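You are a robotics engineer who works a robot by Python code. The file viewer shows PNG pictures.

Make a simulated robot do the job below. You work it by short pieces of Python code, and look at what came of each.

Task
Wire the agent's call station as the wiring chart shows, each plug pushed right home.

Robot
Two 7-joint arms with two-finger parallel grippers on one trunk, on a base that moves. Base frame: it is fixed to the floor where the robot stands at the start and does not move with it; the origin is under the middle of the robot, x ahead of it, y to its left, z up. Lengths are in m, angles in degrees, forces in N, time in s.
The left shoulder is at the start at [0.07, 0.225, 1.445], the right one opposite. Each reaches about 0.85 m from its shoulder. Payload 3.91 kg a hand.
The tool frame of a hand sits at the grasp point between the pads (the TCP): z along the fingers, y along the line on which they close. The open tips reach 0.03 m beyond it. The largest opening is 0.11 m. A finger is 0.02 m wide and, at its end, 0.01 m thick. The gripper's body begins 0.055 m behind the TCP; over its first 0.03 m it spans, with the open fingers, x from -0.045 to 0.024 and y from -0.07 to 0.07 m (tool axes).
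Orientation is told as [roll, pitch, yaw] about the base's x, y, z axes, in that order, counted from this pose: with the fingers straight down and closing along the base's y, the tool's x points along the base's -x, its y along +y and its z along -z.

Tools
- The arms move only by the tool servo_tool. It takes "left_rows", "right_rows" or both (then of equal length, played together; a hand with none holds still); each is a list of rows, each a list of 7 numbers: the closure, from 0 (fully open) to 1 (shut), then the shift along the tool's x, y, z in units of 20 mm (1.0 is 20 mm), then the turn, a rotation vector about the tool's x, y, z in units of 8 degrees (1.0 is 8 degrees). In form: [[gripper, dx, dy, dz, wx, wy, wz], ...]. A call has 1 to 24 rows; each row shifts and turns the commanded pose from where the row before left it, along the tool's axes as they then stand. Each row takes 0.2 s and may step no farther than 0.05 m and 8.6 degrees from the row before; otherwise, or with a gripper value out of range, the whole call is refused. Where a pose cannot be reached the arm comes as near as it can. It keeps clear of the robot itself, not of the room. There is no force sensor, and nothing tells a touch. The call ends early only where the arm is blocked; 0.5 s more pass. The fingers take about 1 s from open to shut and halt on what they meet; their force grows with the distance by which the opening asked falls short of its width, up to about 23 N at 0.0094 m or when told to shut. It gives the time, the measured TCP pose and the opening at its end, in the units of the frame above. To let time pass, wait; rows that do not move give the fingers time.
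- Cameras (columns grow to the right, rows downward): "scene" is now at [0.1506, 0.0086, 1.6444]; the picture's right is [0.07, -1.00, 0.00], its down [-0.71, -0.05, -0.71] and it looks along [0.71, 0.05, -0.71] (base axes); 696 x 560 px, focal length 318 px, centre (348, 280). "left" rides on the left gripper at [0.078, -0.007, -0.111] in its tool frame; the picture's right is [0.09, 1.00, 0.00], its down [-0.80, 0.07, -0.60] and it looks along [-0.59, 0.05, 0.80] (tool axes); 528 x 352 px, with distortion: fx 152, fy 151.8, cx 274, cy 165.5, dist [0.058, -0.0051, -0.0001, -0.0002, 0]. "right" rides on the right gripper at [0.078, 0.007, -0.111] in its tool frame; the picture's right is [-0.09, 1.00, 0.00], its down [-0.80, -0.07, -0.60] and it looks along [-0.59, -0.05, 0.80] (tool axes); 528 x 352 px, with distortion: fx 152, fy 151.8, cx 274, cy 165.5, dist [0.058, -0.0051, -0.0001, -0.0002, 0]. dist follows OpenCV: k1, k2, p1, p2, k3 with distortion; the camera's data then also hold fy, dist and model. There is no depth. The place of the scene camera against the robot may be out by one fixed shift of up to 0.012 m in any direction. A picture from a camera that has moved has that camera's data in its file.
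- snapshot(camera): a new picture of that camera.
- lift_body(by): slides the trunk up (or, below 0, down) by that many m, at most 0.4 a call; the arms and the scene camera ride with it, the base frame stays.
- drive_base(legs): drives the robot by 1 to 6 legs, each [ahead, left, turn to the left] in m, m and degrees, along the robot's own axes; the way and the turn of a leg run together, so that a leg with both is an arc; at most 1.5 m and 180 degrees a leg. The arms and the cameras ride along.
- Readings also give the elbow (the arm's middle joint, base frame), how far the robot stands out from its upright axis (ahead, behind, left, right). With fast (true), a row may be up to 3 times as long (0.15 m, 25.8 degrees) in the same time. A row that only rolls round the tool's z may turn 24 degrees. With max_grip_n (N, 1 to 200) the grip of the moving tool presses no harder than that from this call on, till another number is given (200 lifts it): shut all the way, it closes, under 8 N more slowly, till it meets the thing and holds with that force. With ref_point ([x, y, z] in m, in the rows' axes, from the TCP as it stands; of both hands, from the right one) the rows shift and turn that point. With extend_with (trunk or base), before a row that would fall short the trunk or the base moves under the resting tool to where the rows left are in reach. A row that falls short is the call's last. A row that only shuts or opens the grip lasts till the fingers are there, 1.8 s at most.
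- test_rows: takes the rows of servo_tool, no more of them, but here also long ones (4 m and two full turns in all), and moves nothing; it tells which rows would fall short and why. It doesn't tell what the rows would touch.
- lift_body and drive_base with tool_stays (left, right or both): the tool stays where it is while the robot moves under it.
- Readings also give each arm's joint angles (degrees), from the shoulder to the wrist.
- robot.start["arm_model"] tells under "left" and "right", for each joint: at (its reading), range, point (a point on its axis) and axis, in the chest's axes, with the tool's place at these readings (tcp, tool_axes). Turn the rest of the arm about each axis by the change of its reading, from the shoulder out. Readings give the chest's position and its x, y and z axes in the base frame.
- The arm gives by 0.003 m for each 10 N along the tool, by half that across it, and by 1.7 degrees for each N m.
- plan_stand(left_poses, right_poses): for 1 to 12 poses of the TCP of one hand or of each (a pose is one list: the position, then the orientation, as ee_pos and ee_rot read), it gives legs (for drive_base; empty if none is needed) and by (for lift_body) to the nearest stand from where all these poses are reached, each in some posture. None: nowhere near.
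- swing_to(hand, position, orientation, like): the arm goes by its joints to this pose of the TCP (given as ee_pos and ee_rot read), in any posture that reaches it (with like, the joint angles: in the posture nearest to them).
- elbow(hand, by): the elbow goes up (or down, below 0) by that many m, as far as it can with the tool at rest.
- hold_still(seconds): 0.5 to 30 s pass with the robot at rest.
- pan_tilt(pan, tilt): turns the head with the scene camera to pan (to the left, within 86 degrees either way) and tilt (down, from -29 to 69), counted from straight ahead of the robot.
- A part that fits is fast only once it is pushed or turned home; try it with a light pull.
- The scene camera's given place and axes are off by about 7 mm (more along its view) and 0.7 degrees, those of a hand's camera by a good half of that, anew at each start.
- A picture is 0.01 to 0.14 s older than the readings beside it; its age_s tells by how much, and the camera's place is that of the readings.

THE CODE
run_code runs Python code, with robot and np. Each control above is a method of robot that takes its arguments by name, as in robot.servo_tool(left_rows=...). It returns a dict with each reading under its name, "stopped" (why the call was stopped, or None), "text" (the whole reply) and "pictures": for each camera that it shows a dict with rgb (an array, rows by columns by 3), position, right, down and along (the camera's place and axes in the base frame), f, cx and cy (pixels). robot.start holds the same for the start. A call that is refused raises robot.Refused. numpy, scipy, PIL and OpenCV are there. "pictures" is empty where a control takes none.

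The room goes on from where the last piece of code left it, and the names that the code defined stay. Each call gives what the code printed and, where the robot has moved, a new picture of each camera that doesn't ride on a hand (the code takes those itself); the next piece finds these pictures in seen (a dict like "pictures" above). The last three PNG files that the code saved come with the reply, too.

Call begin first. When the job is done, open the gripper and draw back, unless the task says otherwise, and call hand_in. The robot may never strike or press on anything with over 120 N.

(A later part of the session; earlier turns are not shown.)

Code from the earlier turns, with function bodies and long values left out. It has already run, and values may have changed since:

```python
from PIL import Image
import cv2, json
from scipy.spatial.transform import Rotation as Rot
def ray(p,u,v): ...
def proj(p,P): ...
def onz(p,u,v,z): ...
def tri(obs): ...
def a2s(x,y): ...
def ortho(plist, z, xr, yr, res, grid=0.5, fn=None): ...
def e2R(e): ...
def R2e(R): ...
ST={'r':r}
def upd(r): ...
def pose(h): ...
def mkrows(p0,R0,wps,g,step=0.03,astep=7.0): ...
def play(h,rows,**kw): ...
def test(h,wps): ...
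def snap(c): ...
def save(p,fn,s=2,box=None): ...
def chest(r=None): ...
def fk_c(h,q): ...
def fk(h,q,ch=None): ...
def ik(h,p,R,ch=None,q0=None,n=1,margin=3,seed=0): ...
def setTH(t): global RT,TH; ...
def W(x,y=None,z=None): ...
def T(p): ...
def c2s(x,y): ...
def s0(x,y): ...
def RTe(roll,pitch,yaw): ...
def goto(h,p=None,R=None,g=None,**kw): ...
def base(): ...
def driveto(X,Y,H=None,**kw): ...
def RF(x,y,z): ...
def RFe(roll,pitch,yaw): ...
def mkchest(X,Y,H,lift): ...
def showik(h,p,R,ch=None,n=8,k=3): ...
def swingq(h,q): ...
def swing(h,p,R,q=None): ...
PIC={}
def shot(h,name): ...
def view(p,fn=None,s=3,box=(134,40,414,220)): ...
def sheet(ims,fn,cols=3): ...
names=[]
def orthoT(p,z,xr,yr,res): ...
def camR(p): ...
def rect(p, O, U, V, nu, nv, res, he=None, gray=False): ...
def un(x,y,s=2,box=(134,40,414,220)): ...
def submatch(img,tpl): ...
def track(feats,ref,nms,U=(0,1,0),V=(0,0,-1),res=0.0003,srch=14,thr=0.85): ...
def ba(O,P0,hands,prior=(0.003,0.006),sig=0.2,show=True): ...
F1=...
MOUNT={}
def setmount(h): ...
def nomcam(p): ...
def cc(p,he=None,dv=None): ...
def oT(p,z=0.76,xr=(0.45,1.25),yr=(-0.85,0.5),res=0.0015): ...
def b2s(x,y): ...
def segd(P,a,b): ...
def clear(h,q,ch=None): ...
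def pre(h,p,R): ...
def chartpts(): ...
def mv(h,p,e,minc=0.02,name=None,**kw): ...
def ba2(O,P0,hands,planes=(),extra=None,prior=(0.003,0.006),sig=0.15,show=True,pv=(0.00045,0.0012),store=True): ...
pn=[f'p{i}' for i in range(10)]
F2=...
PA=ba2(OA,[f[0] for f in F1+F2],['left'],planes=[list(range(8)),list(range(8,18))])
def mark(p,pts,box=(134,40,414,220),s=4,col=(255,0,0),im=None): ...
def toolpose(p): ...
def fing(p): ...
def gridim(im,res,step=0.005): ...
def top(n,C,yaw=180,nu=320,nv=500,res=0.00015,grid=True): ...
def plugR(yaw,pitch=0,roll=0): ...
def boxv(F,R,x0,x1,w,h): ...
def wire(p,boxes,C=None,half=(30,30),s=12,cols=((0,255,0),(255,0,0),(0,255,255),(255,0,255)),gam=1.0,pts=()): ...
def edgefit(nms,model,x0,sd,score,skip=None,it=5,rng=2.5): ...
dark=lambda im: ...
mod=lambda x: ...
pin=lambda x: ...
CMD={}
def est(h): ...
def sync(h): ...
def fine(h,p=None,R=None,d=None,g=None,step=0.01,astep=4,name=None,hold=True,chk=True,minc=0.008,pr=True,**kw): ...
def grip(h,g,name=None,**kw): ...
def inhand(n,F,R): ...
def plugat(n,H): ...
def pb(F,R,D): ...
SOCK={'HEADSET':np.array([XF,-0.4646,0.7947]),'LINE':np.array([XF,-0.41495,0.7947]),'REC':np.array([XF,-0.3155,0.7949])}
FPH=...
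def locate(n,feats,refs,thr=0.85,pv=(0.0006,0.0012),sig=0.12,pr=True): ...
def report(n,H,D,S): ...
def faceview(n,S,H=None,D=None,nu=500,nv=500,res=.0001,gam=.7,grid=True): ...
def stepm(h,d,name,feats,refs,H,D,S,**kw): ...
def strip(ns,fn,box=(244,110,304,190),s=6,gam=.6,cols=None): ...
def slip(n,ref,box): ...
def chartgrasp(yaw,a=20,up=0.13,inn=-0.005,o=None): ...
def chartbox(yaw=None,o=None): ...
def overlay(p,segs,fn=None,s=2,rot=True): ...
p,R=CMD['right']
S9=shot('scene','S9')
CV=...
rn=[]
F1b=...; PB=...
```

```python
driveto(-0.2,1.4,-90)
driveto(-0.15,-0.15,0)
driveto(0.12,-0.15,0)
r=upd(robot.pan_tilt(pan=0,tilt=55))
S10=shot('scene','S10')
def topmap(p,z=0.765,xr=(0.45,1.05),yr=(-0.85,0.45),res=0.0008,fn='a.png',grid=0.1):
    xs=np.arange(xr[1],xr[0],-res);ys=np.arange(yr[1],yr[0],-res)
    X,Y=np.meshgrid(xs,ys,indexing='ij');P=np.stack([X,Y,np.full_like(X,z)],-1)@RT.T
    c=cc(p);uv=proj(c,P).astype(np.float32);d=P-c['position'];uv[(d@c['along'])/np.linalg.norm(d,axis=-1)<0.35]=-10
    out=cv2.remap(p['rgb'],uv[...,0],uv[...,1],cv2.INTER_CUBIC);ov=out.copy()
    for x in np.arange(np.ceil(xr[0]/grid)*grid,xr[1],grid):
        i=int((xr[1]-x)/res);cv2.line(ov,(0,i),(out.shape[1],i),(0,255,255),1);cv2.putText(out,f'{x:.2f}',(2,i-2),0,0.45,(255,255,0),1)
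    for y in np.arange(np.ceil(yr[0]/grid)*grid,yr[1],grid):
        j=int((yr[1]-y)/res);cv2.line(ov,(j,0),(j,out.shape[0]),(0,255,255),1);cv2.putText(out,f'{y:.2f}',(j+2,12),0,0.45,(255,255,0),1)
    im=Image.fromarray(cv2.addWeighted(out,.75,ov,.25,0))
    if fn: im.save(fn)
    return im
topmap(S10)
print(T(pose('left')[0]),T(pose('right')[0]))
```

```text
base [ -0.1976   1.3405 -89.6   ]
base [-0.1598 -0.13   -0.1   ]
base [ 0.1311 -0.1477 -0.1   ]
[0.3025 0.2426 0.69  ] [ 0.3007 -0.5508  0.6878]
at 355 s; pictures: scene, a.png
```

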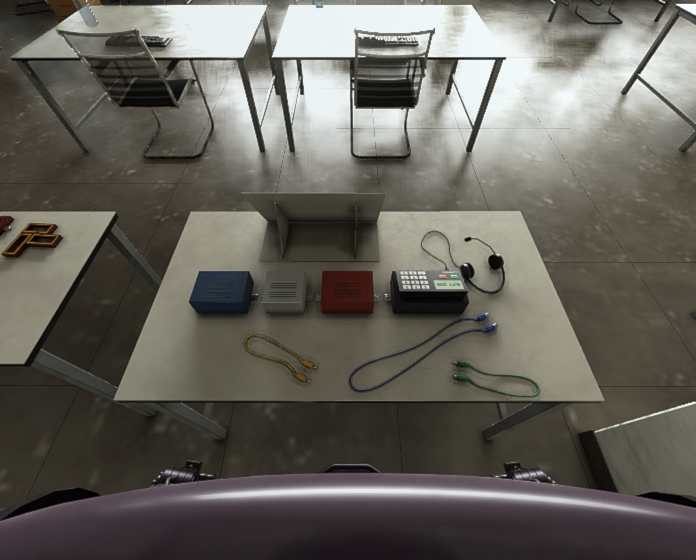

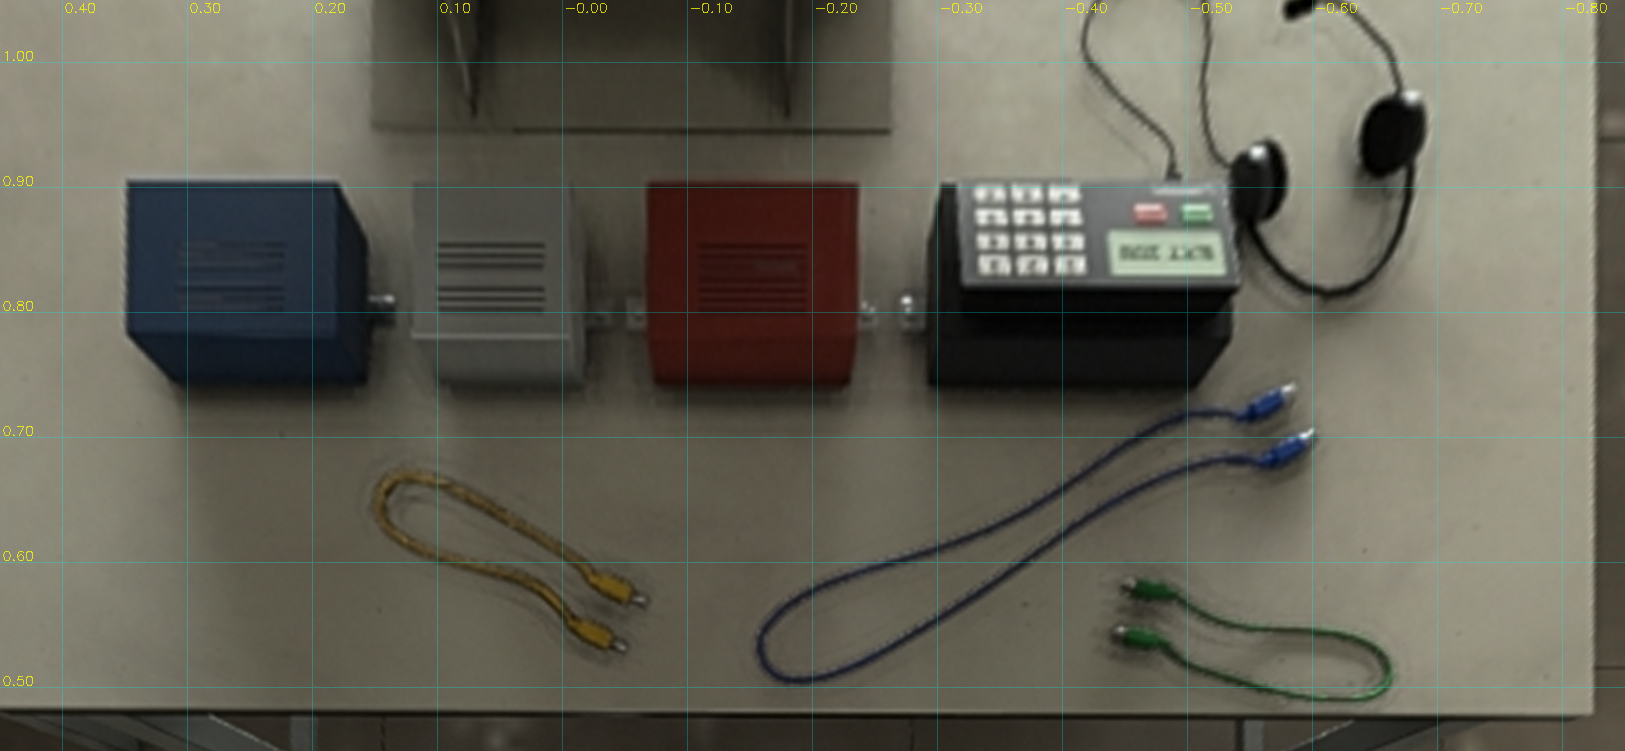

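```python
for bx,lift in ((0.24,-0.2),(0.28,-0.15),(0.28,-0.22)):
    print('--',bx,lift)
    ch=mkchest(bx,0.1,0,lift)
    for p,e in (((0.90,-0.09,0.82),(0,0,180)),((0.90,0.02,0.82),(0,0,180)),((0.88,-0.09,0.9),(0,0,180)),((0.57,-0.1,0.79),(0,0,85))):
        o=showik('right',W(p),RTe(*e),ch,k=1);print('   ',clear('right',o[0][2],ch))
    ch=mkchest(bx,-0.55,0,lift)
    for p,e in (((0.90,-0.415,0.82),(0,0,180)),((0.88,-0.415,0.93),(0,0,180)),((0.727,-0.565,0.79),(0,0,-60)),((0.727,-0.565,0.93),(0,0,-120))):
        o=showik('left',W(p),RTe(*e),ch,k=1);print('   ',clear('left',o[0][2],ch))
print(fk_c('left',[-40,15,0,50,0,-15,0])[0],fk_c('left',[-40,15,0,50,0,-15,0])[2])
print(robot.plan_stand(right_poses=[list(W(0.9,-0.09,0.82))+list(R2e(RTe(0,0,180)))])['text'])
```

```text
-- 0.24 -0.2
right err 0.0000 lim 0.78 [  59.    4.  -12.   20.  -47.  -73. -131.] elbow [ 0.5775 -0.1406  1.1078]
    ('cam', np.float64(0.026))
right err 0.0000 lim 0.85 [  60.   -8.  -13.   17.  -29.  -75. -139.] elbow [ 0.5776 -0.0787  1.1142]
    ('cam', np.float64(0.026))
right err 0.0000 lim 0.90 [  51.   -1.   11.   44.  -65. -101. -122.] elbow [ 0.5571 -0.1206  1.0729]
    ('cam', np.float64(0.005))
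right err 0.0000 lim 0.81 [  66.   54. -103.  115.  -65.  -26.   62.] elbow [ 0.485  -0.3537  1.1627]
    ('body', np.float64(0.302))
left err 0.0000 lim 0.79 [  59.   -2.  -13.   19.  -41.  -74. -132.] elbow [ 0.5783 -0.3365  1.1095]
    ('wr', np.float64(0.118))
left err 0.0000 lim 0.91 [  93.    4. -120.   38.  -73.   25.  -53.] elbow [ 0.6111 -0.3182  1.2532]
    ('body', np.float64(0.116))
left err 0.0000 lim 0.84 [  75.    2. -107.   62.  -68.   -5.   92.] elbow [ 0.5996 -0.3338  1.1635]
    ('body', np.float64(0.311))
left err 0.0000 lim 0.83 [ 101.    4. -115.   81.  -68.   14.   48.] elbow [ 0.6075 -0.3214  1.2931]
    ('cam', np.float64(0.301))
-- 0.28 -0.15
right err 0.0000 lim 0.70 [  51.    8.  -20.   28.  -57.  -66. -118.] elbow [ 0.5939 -0.1556  1.1215]
    ('cam', np.float64(0.026))
right err 0.0000 lim 0.81 [  53.   -4.  -23.   22.  -46.  -68. -120.] elbow [ 0.6011 -0.0942  1.1313]
    ('cam', np.float64(0.026))
right err 0.0000 lim 0.87 [  83.   20. -107.   53.  -71.    6.  -56.] elbow [ 0.6358 -0.2095  1.2552]
    ('cam', np.float64(0.005))
right err 0.0000 lim 0.72 [ 52.  55. -99. 113. -58. -35.  55.] elbow [ 0.4972 -0.3568  1.1756]
    ('body', np.float64(0.302))
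left err 0.0000 lim 0.73 [  53.    2.  -24.   24.  -55.  -65. -115.] elbow [ 0.6023 -0.3216  1.1314]
    ('wr', np.float64(0.099))
left err 0.0000 lim 0.88 [  88.   14. -111.   54.  -71.   11.  -47.] elbow [ 0.6462 -0.2707  1.28  ]
    ('body', np.float64(0.116))
left err 0.0000 lim 0.80 [  67.    3. -106.   64.  -65.  -13.   92.] elbow [ 0.6259 -0.326   1.175 ]
    ('body', np.float64(0.311))
left err 0.0000 lim 0.83 [  93.    6. -113.   86.  -67.    5.   51.] elbow [ 0.6509 -0.3115  1.3042]
    ('cam', np.float64(0.301))
-- 0.28 -0.22
right err 0.0000 lim 0.82 [  46.    3.    1.   43.  -67.  -89. -117.] elbow [ 0.5822 -0.1402  1.0341]
    ('cam', np.float64(0.026))
right err 0.0000 lim 0.80 [  54.   -3.  -14.   32.  -65.  -80. -104.] elbow [ 0.6035 -0.0998  1.0641]
    ('cam', np.float64(0.026))
right err 0.0000 lim 0.89 [  95.   22. -115.   62.  -72.   15.  -49.] elbow [ 0.6347 -0.2199  1.2433]
    ('cam', np.float64(0.005))
right err 0.0000 lim 0.83 [  67.   58. -104.  124.  -67.  -29.   67.] elbow [ 0.511  -0.3663  1.1507]
    ('body', np.float64(0.302))
left err 0.0000 lim 0.82 [  49.   -0.   -6.   39.  -67.  -85. -109.] elbow [ 0.5916 -0.3264  1.046 ]
    ('wr', np.float64(0.091))
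left err 0.0000 lim 0.88 [ 100.   15. -118.   62.  -72.   20.  -42.] elbow [ 0.6425 -0.2647  1.2674]
    ('body', np.float64(0.116))
left err 0.0000 lim 0.82 [  80.    5. -111.   77.  -67.   -4.  103.] elbow [ 0.6458 -0.3164  1.1695]
    ('body', np.float64(0.311))
left err 0.0000 lim 0.82 [ 106.    6. -115.   93.  -66.   15.   56.] elbow [ 0.6419 -0.3095  1.2989]
    ('cam', np.float64(0.301))
[-0.068   0.4058 -0.7711] [[ 0.0656  0.1529  0.0006]
 [ 0.0656  0.2229  0.0007]
 [ 0.01    0.2463 -0.066 ]
 [-0.1046  0.3008 -0.2345]
 [-0.0696  0.3527 -0.5133]
 [-0.0554  0.3652 -0.5859]
 [-0.0591  0.377  -0.6395]]
legs: [[0.3, 0.075, 0.0]]
by: -0.2
at 355 s; pictures: scene
```

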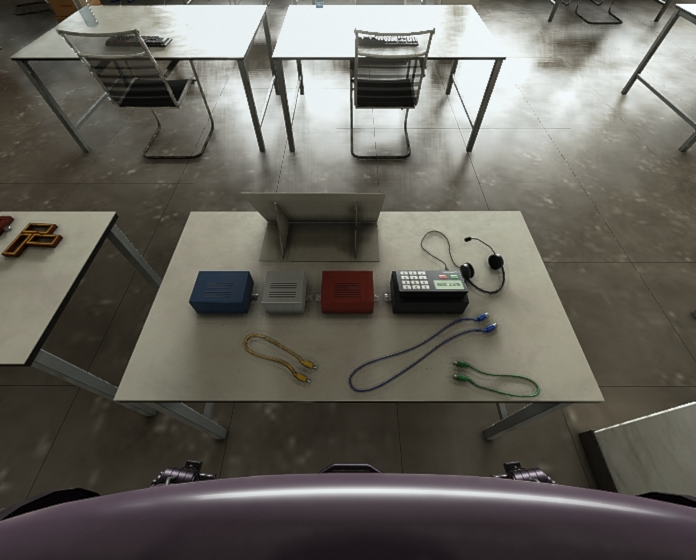

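```python
for bx,lift in ((0.22,-0.1),(0.22,-0.16)):
    print('--',bx,lift)
    ch=mkchest(bx,0.06,30,lift)
    for p,e in (((0.90,-0.09,0.82),(0,0,180)),((0.90,0.02,0.82),(0,0,180)),((0.89,-0.19,0.82),(0,0,180)),((0.85,-0.09,0.89),(0,0,180)),((0.62,-0.1,0.79),(0,0,85)),((0.62,-0.1,0.79),(0,0,180))):
        o=showik('right',W(p),RTe(*e),ch,k=1,n=12);print('   ',clear('right',o[0][2],ch))
    ch=mkchest(bx,-0.56,-30,lift)
    for p,e in (((0.90,-0.415,0.82),(0,0,180)),((0.88,-0.415,0.93),(0,0,180)),((0.727,-0.565,0.79),(0,0,-60)),((0.727,-0.565,0.93),(0,0,-120))):
        o=showik('left',W(p),RTe(*e),ch,k=1,n=12);print('   ',clear('left',o[0][2],ch))
```

```text
-- 0.22 -0.1
right err 0.0000 lim 0.71 [ 42.   6.  43.  38.  58. -62. 118.] elbow [ 0.5974 -0.0339  1.1344]
    ('cam', np.float64(0.026))
right err 0.0000 lim 0.65 [  39.   23.   -7.   33.  -53.  -62. -110.] elbow [ 0.6151 -0.0998  1.1428]
    ('cam', np.float64(0.026))
right err 0.0000 lim 0.67 [ 37.  14.  47.  41.  54. -67. 113.] elbow [ 0.5942 -0.0789  1.1228]
    ('cam', np.float64(0.023))
right err 0.0000 lim 0.80 [ 64.  62. -90.  71. -65.  -4. -51.] elbow [ 0.6447 -0.2468  1.2762]
    ('cam', np.float64(0.037))
right err 0.0000 lim 0.54 [ 24.  72. -78. 104. -41. -27.  52.] elbow [ 0.5754 -0.3153  1.2463]
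    ('body', np.float64(0.256))
right err 0.0000 lim 0.55 [  9.  71. -59. 104. -45. -29. -47.] elbow [ 0.5562 -0.3236  1.2322]
    ('cam', np.float64(0.265))
left err 0.0000 lim 0.71 [  31.   30.    4.   38.  -58.  -62. -115.] elbow [ 0.6003 -0.344   1.1334]
    ('wr', np.float64(0.101))
left err 0.0000 lim 0.80 [ 86.  -3. 116.  69.  64.   5.  52.] elbow [ 0.6553 -0.5454  1.3155]
    ('body', np.float64(0.116))
left err 0.0000 lim 0.69 [  5.  11.   1.  77. -55. -77.  22.] elbow [ 0.4639 -0.3723  1.0544]
    ('wr', np.float64(0.308))
left err 0.0000 lim 0.84 [  78.   51. -104.   99.  -68.  -10.   46.] elbow [ 0.6765 -0.3046  1.3008]
    ('cam', np.float64(0.301))
-- 0.22 -0.16
right err 0.0000 lim 0.79 [ 34.  10.  24.  52.  64. -83. 122.] elbow [ 0.5789 -0.0565  1.0526]
    ('cam', np.float64(0.026))
right err 0.0000 lim 0.75 [  35.   18.   11.   47.  -61.  -81. -109.] elbow [ 0.5966 -0.0936  1.0642]
    ('cam', np.float64(0.026))
right err 0.0000 lim 0.76 [ 31.  16.  32.  54.  62. -85. 113.] elbow [ 0.5778 -0.0971  1.0481]
    ('cam', np.float64(0.023))
right err 0.0000 lim 0.83 [ 92.  -6. 118.  81.  62.   6.  44.] elbow [0.6461 0.0639 1.2848]
    ('cam', np.float64(0.037))
right err 0.0000 lim 0.62 [ 29.  80. -77. 115. -49. -26.  59.] elbow [ 0.5725 -0.3311  1.2243]
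    ('body', np.float64(0.256))
right err 0.0000 lim 0.62 [ 35.  80. -83. 115. -48. -26. -36.] elbow [ 0.576  -0.3292  1.2277]
    ('cam', np.float64(0.265))
left err 0.0000 lim 0.79 [ 34.   9.  23.  52.  64. -84. 122.] elbow [ 0.5786 -0.4431  1.0522]
    ('wr', np.float64(0.127))
left err 0.0000 lim 0.82 [ 96.  -4. 118.  77.  64.  12.  46.] elbow [ 0.6531 -0.5505  1.3094]
    ('body', np.float64(0.116))
left err 0.0000 lim 0.77 [ 63.  47. -97.  87. -62. -16.  97.] elbow [ 0.6662 -0.3174  1.1857]
    ('fore', np.float64(0.299))
left err 0.0000 lim 0.89 [  92.   53. -110.  105.  -72.   -4.   52.] elbow [ 0.678  -0.2986  1.2853]
    ('cam', np.float64(0.301))
at 355 s; pictures: none, as the robot has not moved
```

```python
driveto(-0.1,0.06,30)
PARK=[-38,15,0,50,0,-15,0]
swingq('left',PARK)
ch=mkchest(0.22,0.06,30,-0.1)
e,m,q=ik('right',W(0.72,-0.09,0.92),RTe(0,15,180),ch,q0=[20,40,-20,85,-50,-60,-90])[0];print(e,m,q.round())
QR=q
swingq('right',QR)
driveto(0.22,0.06,30)
r=upd(robot.lift_body(by=-0.1))
r=upd(robot.pan_tilt(pan=-30,tilt=55))
sync('right');print(CMD['right'][0],R2e(CMD['right'][1]),r['stands out'])
```

```text
base [-0.1068  0.056  30.2   ]
left [-38.3, 15.3, -1.3, 50.1, 0.8, -14.6, 1.1] [-0.3456  0.387   0.6681]
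3.4993794336987357e-16 0.7085435791619374 [ -6.  79. -24. 117. -57. -35. -41.]
right [-7.9, 79.9, -22.5, 117.4, -56.2, -34.5, -41.0] [ 0.3948 -0.0959  1.0184]
base [ 0.2163  0.0605 30.    ]
[ 0.7154 -0.0958  0.919 ] [  0.0174  14.9779 179.9216] [0.412, 0.265, 0.476, 0.592]
at 369 s; pictures: scene
```

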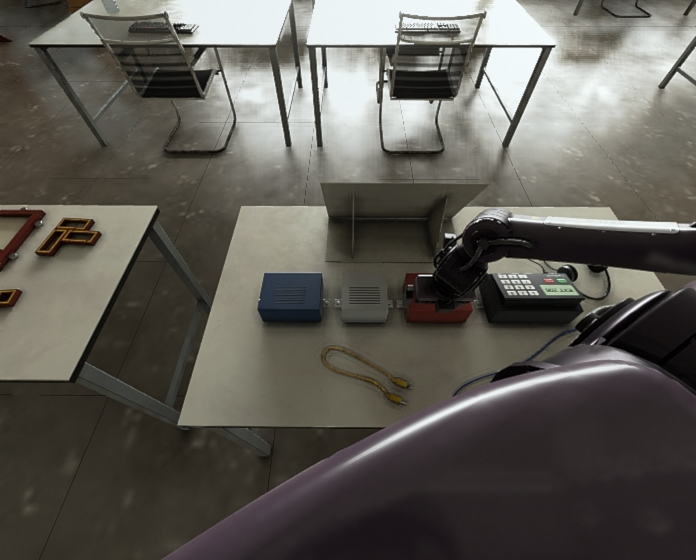

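```python
BOX=[((.742,.172,.76),(.861,.328,.829)),((.742,-.012,.76),(.861,.108,.829)),((.742,-.225,.76),(.861,-.068,.829)),((.742,-.497,.76),(.861,-.283,.829)),((.76,-.49,.76),(.855,-.30,.842)),((.76,-.49,.76),(.82,-.30,.86)),((.76,-.49,.76),(.79,-.30,.875))]
def boxclear(p,R,w):
    pts=[[x,s*(w/2+y),z] for x in(-.01,.01) for s in(-1,1) for y,z in((0,.03),(.01,.03),(0,0),(.018,0),(.018,-.03))]+[[x,y,-.055] for x in(-.045,.024) for y in np.linspace(-.07,.07,5)]
    P=p+np.array(pts)@R.T
    return min(np.linalg.norm(np.maximum(0,np.maximum(np.array(a)-P,P-np.array(b))),axis=1).min() for a,b in BOX)
def go(h,p,e,name=None,bc=0.004,step=0.015,astep=5,minc=0.012,**kw):
    p=np.array(p,float);R=e2R(e) if np.ndim(e)==1 else e;p0,R0=CMD[h];rv=Rot.from_matrix(R0.T@R).as_rotvec();w=ST['r'][h+'_gripper_width']
    c=min(boxclear(p0+(p-p0)*s,R0@Rot.from_rotvec(rv*s).as_matrix(),w) for s in np.linspace(0,1,15)[1:])
    if c<bc: raise Exception(f'box clearance {c}')
    return fine(h,p,R,name=name,step=step,astep=astep,minc=minc,**kw)
go('right',(0.85,-0.10,0.88),(0,15,180),step=0.025)
go('right',(0.882,-0.10,0.865),(0,12,180),name='g0')
go('right',(0.885,-0.10,0.84),(0,0,180),name='g1')
go('right',(0.885,-0.145,0.82),(0,-5,180),name='g2')
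sheet([view(PIC[n],s=3,box=(64,30,464,200)) for n in ['g0','g1','g2']],'a.png',1)
```

```text
[ 0.8507 -0.1007  0.8789] [ -0.   15.  179.9] err mm [ 0.7 -0.7 -1.1] w 0.1099 [ 15.  60. -27.  83. -61. -34. -67.] ('cam', np.float64(0.07))
g0 [ 0.8825 -0.1002  0.8621] [ -0.2  11.9 179.9] err mm [ 0.5 -0.2 -2.9] w 0.1099 [ 24.  54. -30.  68. -63. -33. -75.] ('cam', np.float64(0.037))
g1 [ 0.8853 -0.1019  0.8385] [ -0.2  -0.1 179.9] err mm [ 0.3 -1.9 -1.5] w 0.1099 [ 38.  44. -34.  43. -71. -32. -85.] ('cam', np.float64(0.03))
g2 [ 0.8849 -0.1466  0.8191] [  0.2  -4.9 179.8] err mm [-0.1 -1.6 -0.9] w 0.1099 [ 46.  41. -37.  22. -70. -29. -98.] ('cam', np.float64(0.026))
at 377 s; pictures: scene, a.png
```

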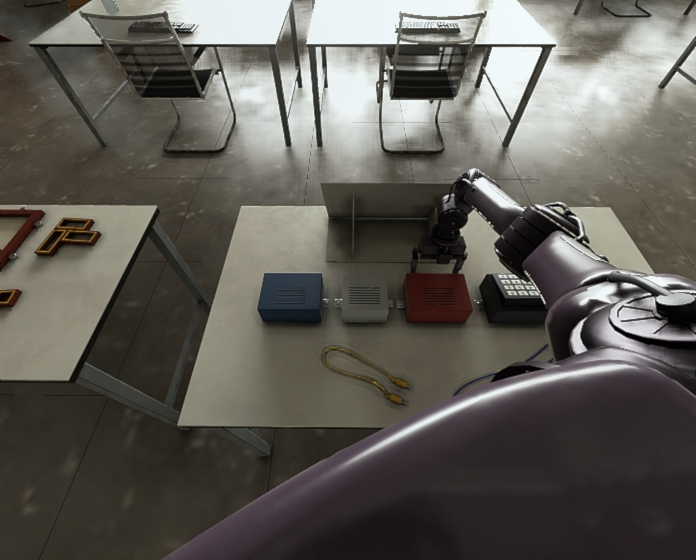

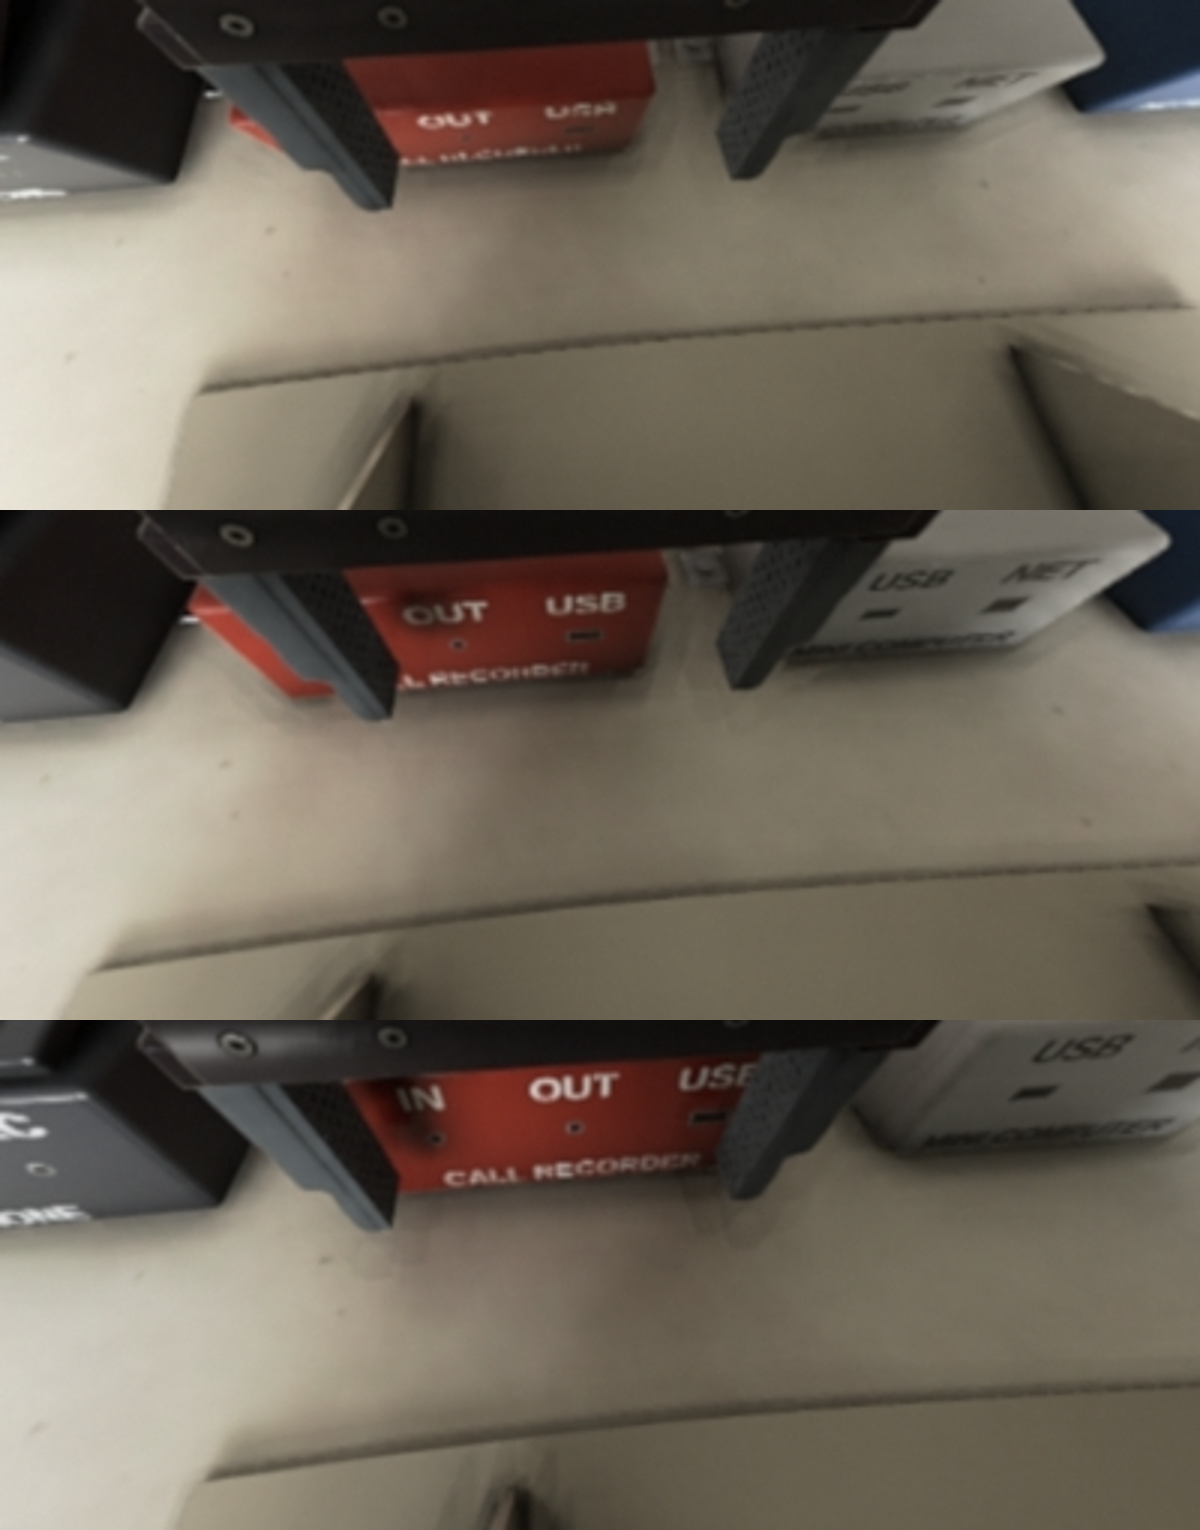

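```python
go('right',(0.88,-0.145,0.83),(0,5,180))
driveto(0.25,0.06,30,tool_stays='right')
r=upd(robot.lift_body(by=-0.03,tool_stays='right'))
sync('right');print(CMD['right'][0],R2e(CMD['right'][1]))
gn=['g1','g2']
for i,(pp,e) in enumerate([((0.885,-0.17,0.815),(0,-6,180)),((0.885,-0.125,0.812),(0,-10,180)),((0.885,-0.085,0.812),(0,-10,180)),((0.885,-0.03,0.815),(0,-8,180)),((0.885,0.02,0.812),(0,-10,180)),((0.885,0.05,0.815),(0,-6,180)),((0.882,0.03,0.83),(0,-5,180))]):
    try: go('right',pp,e,name=f'g{i+3}');gn.append(f'g{i+3}')
    except Exception as ex: print(i,ex)
sheet([view(PIC[n],s=2,box=(64,70,464,200)) for n in gn],'a.png',2)
```

```text
[ 0.8795 -0.1468  0.8299] [ -0.2   4.8 179.7] err mm [-0.5 -1.8 -0.1] w 0.1099 [ 29.  52. -33.  53. -65. -27. -84.] ('cam', np.float64(0.046))
base [ 0.25    0.0614 30.    ]
[ 0.8803 -0.1464  0.8303] [ -0.1968   4.786  179.6933]
0 no go ('cam', np.float64(0.011)) 0.0 [ 60.  58. -92.  52. -64.   6. -65.]
g4 [ 0.8846 -0.1235  0.8108] [   0.2  -10.  -179.9] err mm [-0.4  1.5 -1.2] w 0.1099 [ 42.  44. -38.  35. -81. -29. -84.] ('wr', np.float64(0.014))
g5 [ 0.8851 -0.0848  0.8112] [   0.2   -9.9 -179.9] err mm [ 0.1  0.2 -0.8] w 0.1099 [ 44.  41. -38.  36. -81. -31. -80.] ('wr', np.float64(0.012))
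g6 [ 0.885 -0.028  0.814] [  0.2  -7.8 179.9] err mm [-0.  2. -1.] w 0.1099 [ 45.  37. -39.  39. -80. -34. -74.] ('wr', np.float64(0.018))
g7 [0.8851 0.0211 0.8109] [  -0.2  -10.  -179.9] err mm [ 0.1  1.1 -1.1] w 0.1099 [ 52.  28. -42.  27. -79. -35. -76.] ('wr', np.float64(0.011))
5 no go ('wr', np.float64(0.009)) 0.0 [  34.   15.    9.   44.  -63.  -81. -104.]
6 no go ('wr', np.float64(0.01)) 0.0 [ 69.  38. -98.  51. -67.   3. -45.]
at 387 s; pictures: scene, a.png
```

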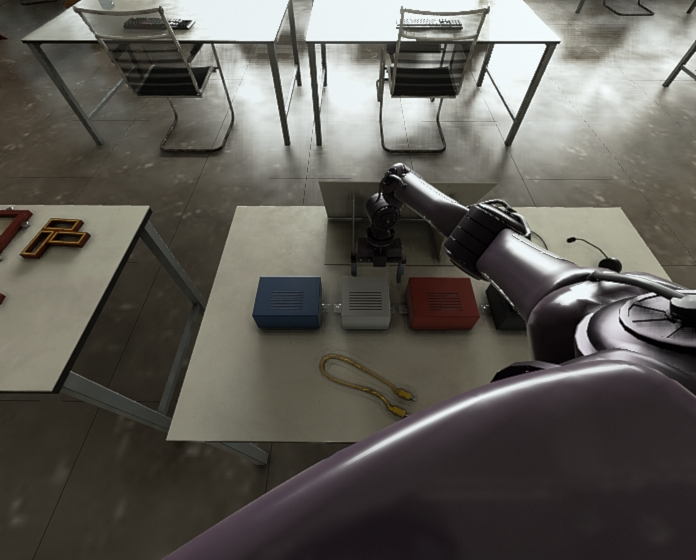

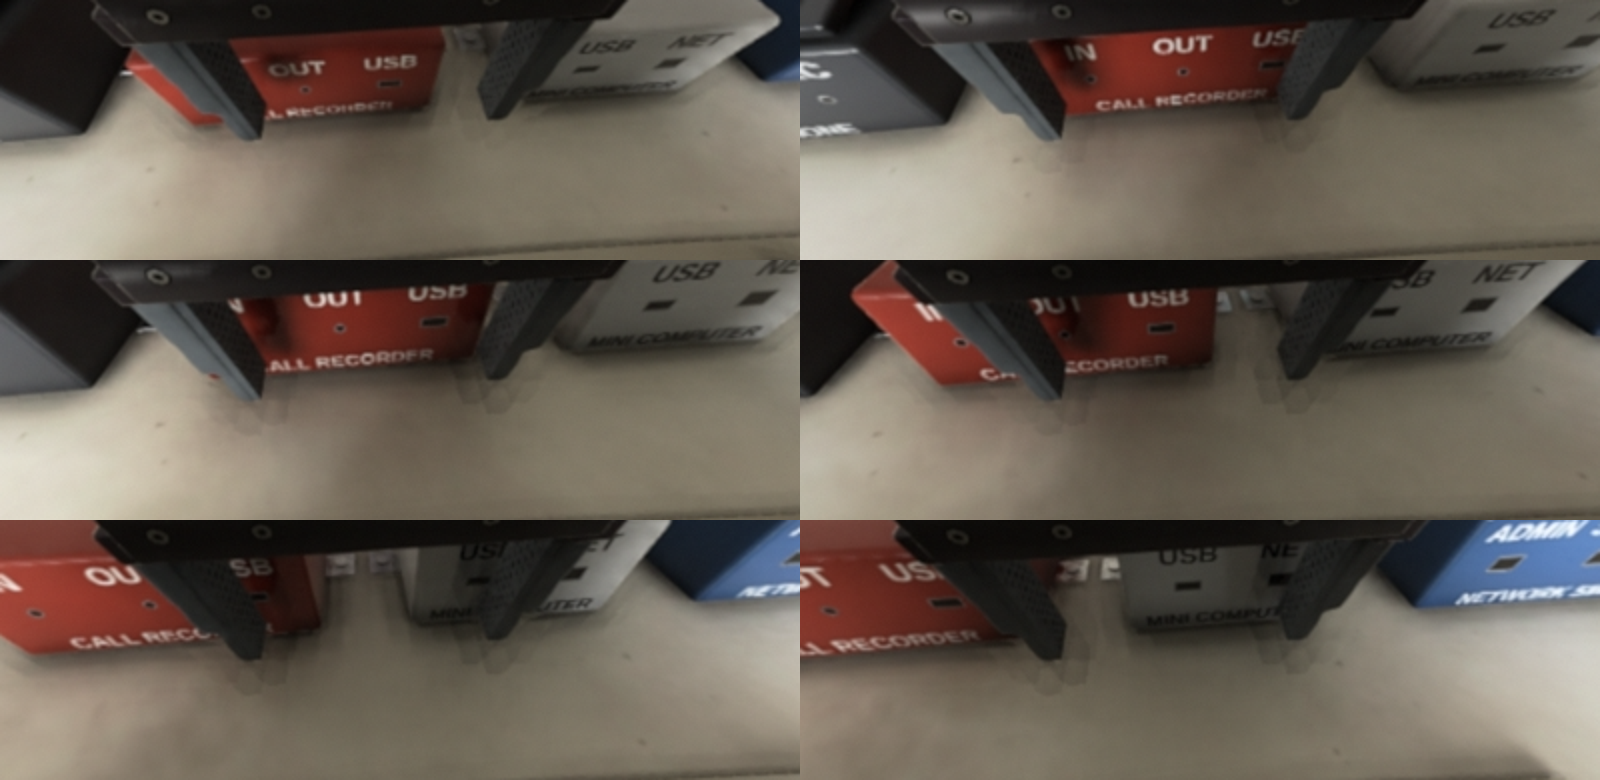

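```python
go('right',(0.88,0.04,0.822),(0,0,180),name='g8',minc=0.005);gn.append('g8')
go('right',(0.88,0.02,0.865),(0,15,180))
go('right',(0.80,-0.02,0.885),(0,15,180),step=0.025)
C1=np.array([0.861,-0.05,0.795])
ims=[gridim(rect(PIC[n],C1,[0,1,0],[0,0,-1],1600,300,0.00025),0.00025,0.01) for n in gn]
sheet(ims,'a.png',1)
```

```text
g8 [0.8783 0.0401 0.821 ] [  -0.    0. -180.] err mm [-1.7  0.1 -1. ] w 0.1099 [ 42.  35. -41.  52. -76. -39. -64.] ('cam', np.float64(0.045))
 [0.8791 0.0215 0.865 ] [  0.   15.  179.9] err mm [-0.9  1.5 -0. ] w 0.1099 [ 31.  46. -37.  80. -70. -46. -56.] ('cam', np.float64(0.045))
 [ 0.7998 -0.0193  0.8851] [  0.1  15.  180. ] err mm [-0.2  0.7  0.1] w 0.1099 [ 18.  59. -34. 103. -73. -43. -42.] ('cam', np.float64(0.121))
at 392 s; pictures: scene
```

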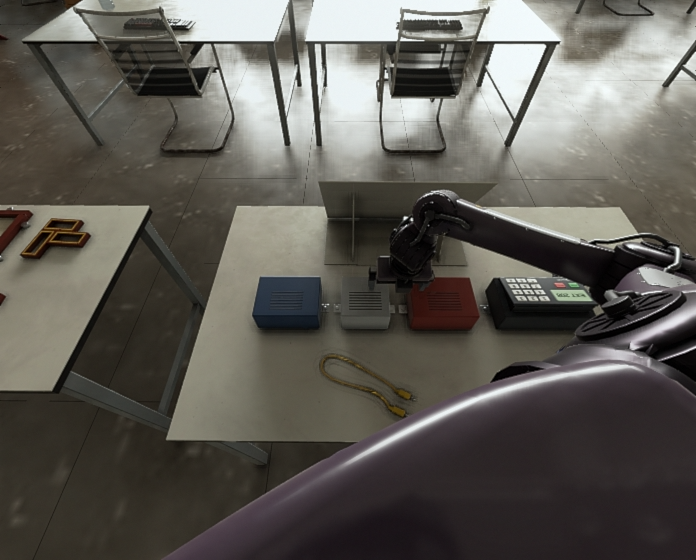

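```python
sheet(ims[:4],'a.png',1);sheet(ims[4:],'b.png',1);print(gn)
```

```text
['g1', 'g2', 'g4', 'g5', 'g6', 'g7', 'g8']
at 392 s; pictures: a.png, b.png
```

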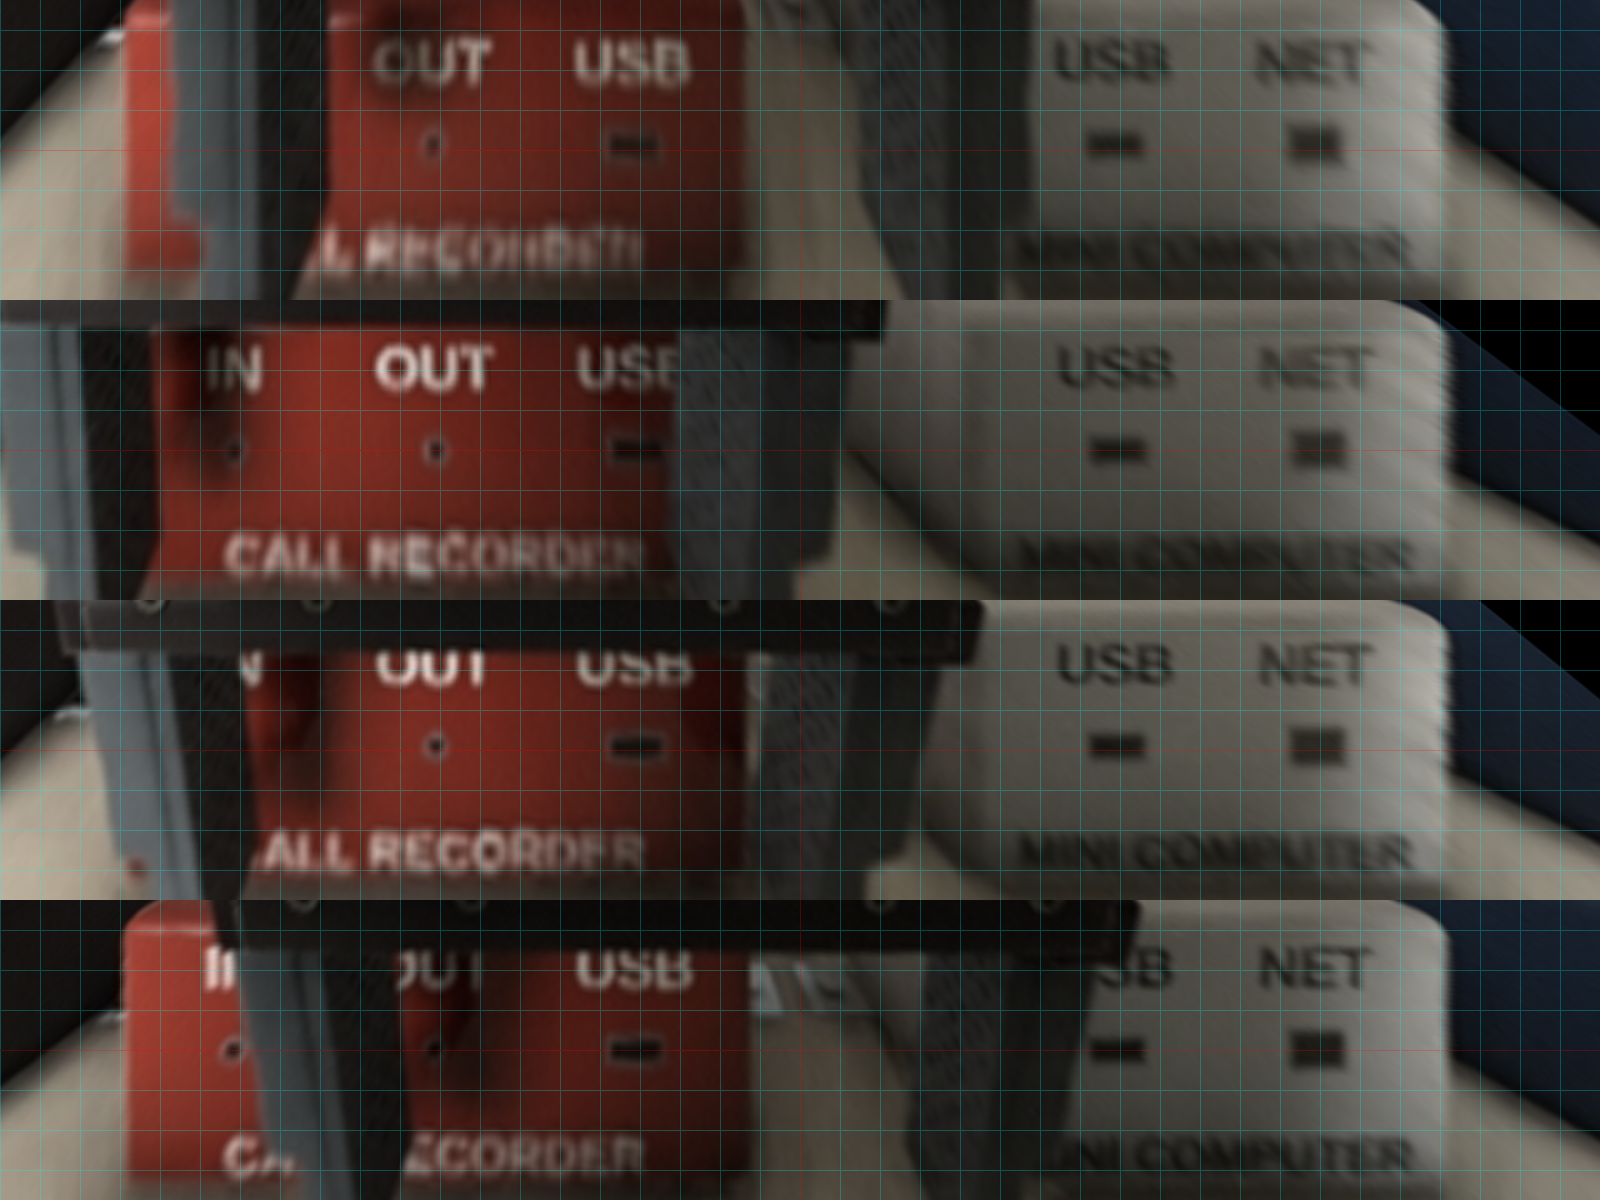

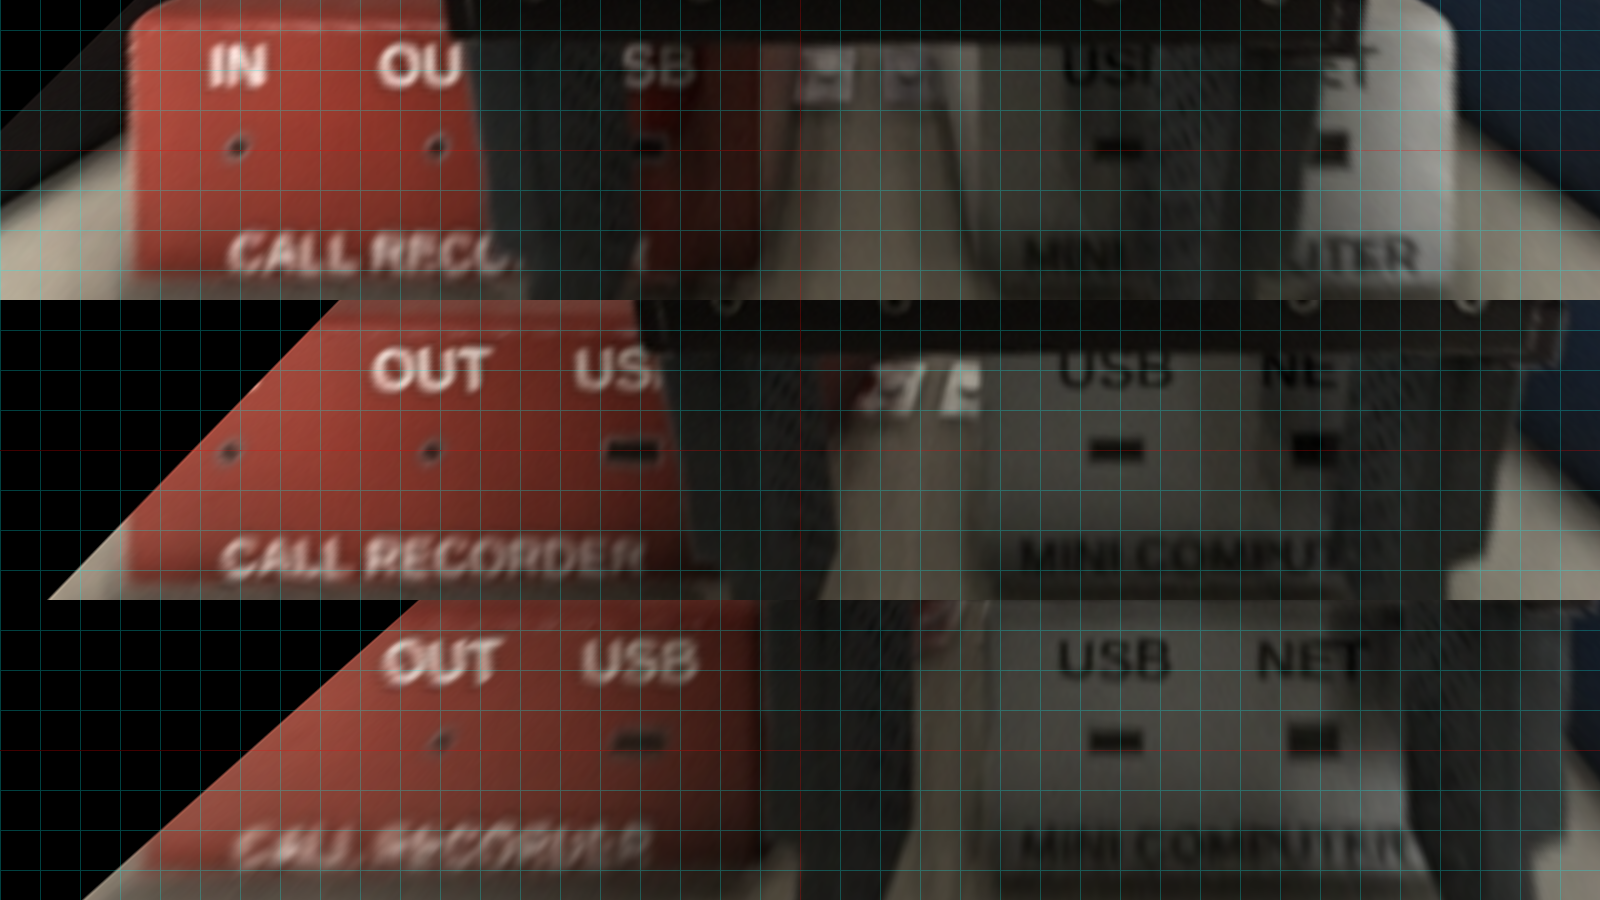

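```python
def fl(lst,x=0.861,z=0.7953): return [(np.array([x,y,z+dz]),su,sv) for y,dz,su,sv,r in lst],[l[4] for l in lst]
LR=[(-.1914,0,.013,.013,'g6'),(-.1412,0,.013,.013,'g4'),(-.091,0,.022,.013,'g4'),(.0291,0,.022,.013,'g7'),(.079,0,.022,.016,'g5'),
    (-.1914,.02,.02,.015,'g6'),(-.1412,.02,.035,.015,'g2'),(-.091,.02,.035,.015,'g1'),(.0291,.02,.035,.015,'g4'),(.079,.02,.035,.015,'g4'),
    (-.178,-.026,.034,.013,'g2'),(-.143,-.026,.034,.013,'g4'),(-.107,-.026,.04,.013,'g4'),(.018,-.026,.03,.012,'g7'),(.052,-.026,.034,.012,'g7'),(.088,-.026,.034,.012,'g5')]
FRC,RRC=fl(LR)
for it in range(2):
    O3=track(FRC,RRC,gn,srch=14,thr=.85)
    P3=ba2(O3,[f[0] for f in FRC],[],planes=[list(range(len(FRC)))],extra=lambda he,P:np.r_[(P[:,0].mean()-.861)/.0003,(P[:5,2].mean()-.7952)/.0003],show=it==1)
    FRC=[(P3[k],f[1],f[2]) for k,f in enumerate(FRC)]
print(P3[:5])
def centroid(n,C,su,sv,ring=False):
    res=.0001;im=rect(PIC[n],C,[0,1,0],[0,0,-1],int(su/res),int(sv/res),res).astype(np.float32)[...,0 if not ring else 1]
    # centre of point symmetry
    im=im-cv2.GaussianBlur(im,(0,0),60);m=30
    dx,dy,s=submatch(im,np.ascontiguousarray(im[::-1,::-1][m:-m,m:-m]))
    return np.array(C)+[0,dx/2*res,-dy/2*res],round(float(s),2)
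for k,ns,su,sv in [(0,['g2','g5','g6','g7'],.018,.018),(1,['g2','g4','g6','g7'],.018,.018),(2,['g1','g4','g5'],.026,.018),(3,['g2','g4','g7','g8'],.026,.018)]:
    print(k,[centroid(n,P3[k],su,sv) for n in ns])
print('SALES',[centroid(n,PB[0],.028,.024) for n in ['rs1','rs2','rc0','lc1']])
print('LINE',[centroid(n,PB[8],.028,.024) for n in ['p1','p2','p3']])
print('REC',[centroid(n,PB[11],.018,.018) for n in ['p1','p2','p3','p4']])
```

```text
rms px 0.06653171893406402 n 62 {'g5': 8, 'g6': 6, 'g2': 11, 'g4': 11, 'g1': 9, 'g7': 8, 'g8': 9}
dv rms [0.3611 0.3906 0.3364 0.4703 0.6246 0.561 ]
P sd [0.3557 0.4391 0.402 ]
[[ 0.8608 -0.1926  0.7949]
 [ 0.8609 -0.1411  0.7947]
 [ 0.8612 -0.0912  0.7953]
 [ 0.8609  0.029   0.7957]
 [ 0.8609  0.0792  0.7958]]
0 [(array([ 0.8608, -0.1926,  0.7949]), 0.0), (array([ 0.8608, -0.1918,  0.7951]), 0.74), (array([ 0.8608, -0.1916,  0.7951]), 0.99), (array([ 0.8608, -0.1914,  0.7947]), 0.46)]
1 [(array([ 0.8609, -0.1409,  0.7952]), 0.94), (array([ 0.8609, -0.141 ,  0.7954]), 0.95), (array([ 0.8609, -0.1416,  0.7951]), 0.96), (array([ 0.8609, -0.1413,  0.7952]), 0.98)]
2 [(array([ 0.8612, -0.0911,  0.7954]), 0.96), (array([ 0.8612, -0.0911,  0.7954]), 0.98), (array([ 0.8612, -0.091 ,  0.7956]), 0.98)]
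3 [(array([0.8609, 0.0294, 0.7954]), 0.99), (array([0.8609, 0.0294, 0.7955]), 0.99), (array([0.8609, 0.0292, 0.7954]), 1.0), (array([0.8609, 0.0292, 0.7953]), 1.0)]
SALES [(array([0.8605, 0.2495, 0.7956]), 0.93), (array([0.8605, 0.2498, 0.7955]), 0.92), (array([0.8605, 0.2496, 0.7953]), 0.9), (array([0.8605, 0.2497, 0.7954]), 0.96)]
LINE [(array([ 0.8612, -0.4152,  0.7955]), 0.9), (array([ 0.8612, -0.4151,  0.7955]), 0.91), (array([ 0.8612, -0.415 ,  0.7954]), 0.91)]
REC [(array([ 0.8612, -0.3153,  0.7956]), 0.89), (array([ 0.8612, -0.3153,  0.7957]), 0.9), (array([ 0.8612, -0.3153,  0.7957]), 0.88), (array([ 0.8612, -0.3154,  0.7958]), 0.95)]
at 392 s; pictures: none, as the robot has not moved
```

```python
SOCK.update(LINE=np.array([.8612,-.4151,.7955]),REC=np.array([.8612,-.3153,.7957]),IN=np.array([.8609,-.1914,.7951]),RUSB=np.array([.8610,-.0911,.7954]),CUSB=np.array([.8609,.0293,.7954]),SALES=np.array([.8605,.2496,.7954]))
FPH=[(np.array([.8612,f[0][1]-.0001,f[0][2]+.0008]),f[1],f[2]) for f in FPH]
FSW=[(SOCK['SALES']+[0,dy,dz],su,sv) for dy,dz,su,sv in [(-.05,0,.022,.018),(.05,0,.022,.018),(-.05,.02,.044,.014),(.05,.02,.044,.014),(-.043,-.026,.03,.012),(-.015,-.026,.026,.012),(.015,-.026,.026,.012),(.043,-.026,.03,.012),(0,0,.022,.018),(0,.02,.044,.014)]]
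RSW=['lc2','lc2','lc7','lc7','lc1','lc1','lc1','lc1','lc1','lc1']
go('right',(0.74,-0.08,0.90),(0,15,180),step=0.025)
r=upd(robot.lift_body(by=0.13))
driveto(-0.1,0.0,0)
swingq('right',PARK)
ch=mkchest(0.24,-0.56,-30,-0.12)
e,m,q=ik('left',W(0.70,-0.55,0.88),RTe(0,0,-60),ch,q0=[5,11,1,77,-55,-77,22])[0];print(e,m,q.round())
for q in ([10,35,-10,95,-60,-70,45],):
    p,R,_=fk('left',q,ch);print(T(p),R2e(RT.T@R))
swing('left',RF(*(ch[1].T@(W(0.70,-0.55,0.88)-W(0.24,-0.56,0))+[0,0,.12])),RFe(0,0,-30),q=[10,35,-10,95,-60,-70,45])
driveto(-0.05,-0.56,-30)
driveto(0.24,-0.56,-30)
r=upd(robot.lift_body(by=-0.12))
r=upd(robot.pan_tilt(pan=35,tilt=55))
sync('left');print(CMD['left'][0],R2e(CMD['left'][1]),r['stands out'])
view(shot('left','b0'),'a.png',s=4)
```

```text
[ 0.7407 -0.0801  0.8995] [   0.   15. -180.] err mm [ 0.7 -0.1 -0.5] w 0.1099 [  2.  80. -30. 120. -60. -36. -36.] ('cam', np.float64(0.181))
base [-0.1002 -0.006   0.8   ]
right [-37.8, 15.8, -1.3, 49.6, -0.1, -14.4, 1.4] [-0.1332 -0.4141  0.6678]
2.447951882445503e-16 0.8938388459887288 [ -10.   -3.    5.  110.  -10. -100.  -26.]
[ 0.8573 -0.5216  0.908 ] [ 23.734  -11.509  -60.3758]
Traceback (most recent call last):
  File "code56", line 14, in <module>
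    swing('left',RF(*(ch[1].T@(W(0.70,-0.55,0.88)-W(0.24,-0.56,0))+[0,0,.12])),RFe(0,0,-30),q=[10,35,-10,95,-60,-70,45])
    ~~~~~^^^^^^^^^^^^^^^^^^^^^^^^^^^^^^^^^^^^^^^^^^^^^^^^^^^^^^^^^^^^^^^^^^^^^^^^^^^^^^^^^^^^^^^^^^^^^^^^^^^^^^^^^^^^^^^
  File "code14", line 9, in swing
    r=upd(robot.swing_to(hand=h,position=list(map(float,p)),orientation=list(map(float,R2e(R))),like=list(map(float,q))))
          ~~~~~~~~~~~~~~^^^^^^^^^^^^^^^^^^^^^^^^^^^^^^^^^^^^^^^^^^^^^^^^^^^^^^^^^^^^^^^^^^^^^^^^^^^^^^^^^^^^^^^^^^^^^^^^
Refused: it found no way there; nothing moved
at 404 s; pictures: scene
```

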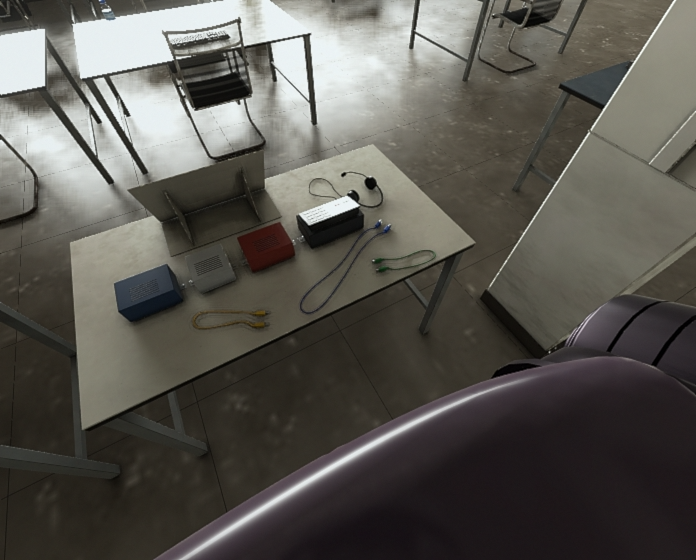

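```python
e,m,q=ik('left',W(0.70,-0.55,0.87),RTe(0,0,-60),ch,q0=[20,70,-60,105,-60,-30,90])[0];print(e,m,q.round())
QL=q
swingq('left',[-25,40,0,85,-20,-35,30])
swingq('left',QL)
print(ST['r']['stands out'])
driveto(-0.05,-0.56,-30)
driveto(0.24,-0.56,-30)
r=upd(robot.lift_body(by=-0.12))
r=upd(robot.pan_tilt(pan=35,tilt=55))
sync('left');print(CMD['left'][0],R2e(CMD['left'][1]),r['stands out'])
view(shot('left','b0'),'a.png',s=4);
```

```text
4.0179358586327984e-16 0.8365176874043103 [ 63.  54. -94. 103. -68. -21. 105.]
left [-26.2, 39.1, 1.4, 85.8, -19.9, -35.2, 29.1] [0.2486 0.4661 0.8559]
left [62.5, 54.7, -93.3, 104.5, -68.0, -21.5, 105.9] [0.2866 0.2328 0.9896]
[0.47, 0.265, 0.527, 0.478]
base [ -0.0497  -0.5625 -30.7   ]
base [  0.238   -0.5489 -30.    ]
[ 0.6938 -0.5423  0.8692] [  0.0017  -0.0945 -60.2063] [0.469, 0.265, 0.527, 0.478]
at 421 s; pictures: scene, a.png
```

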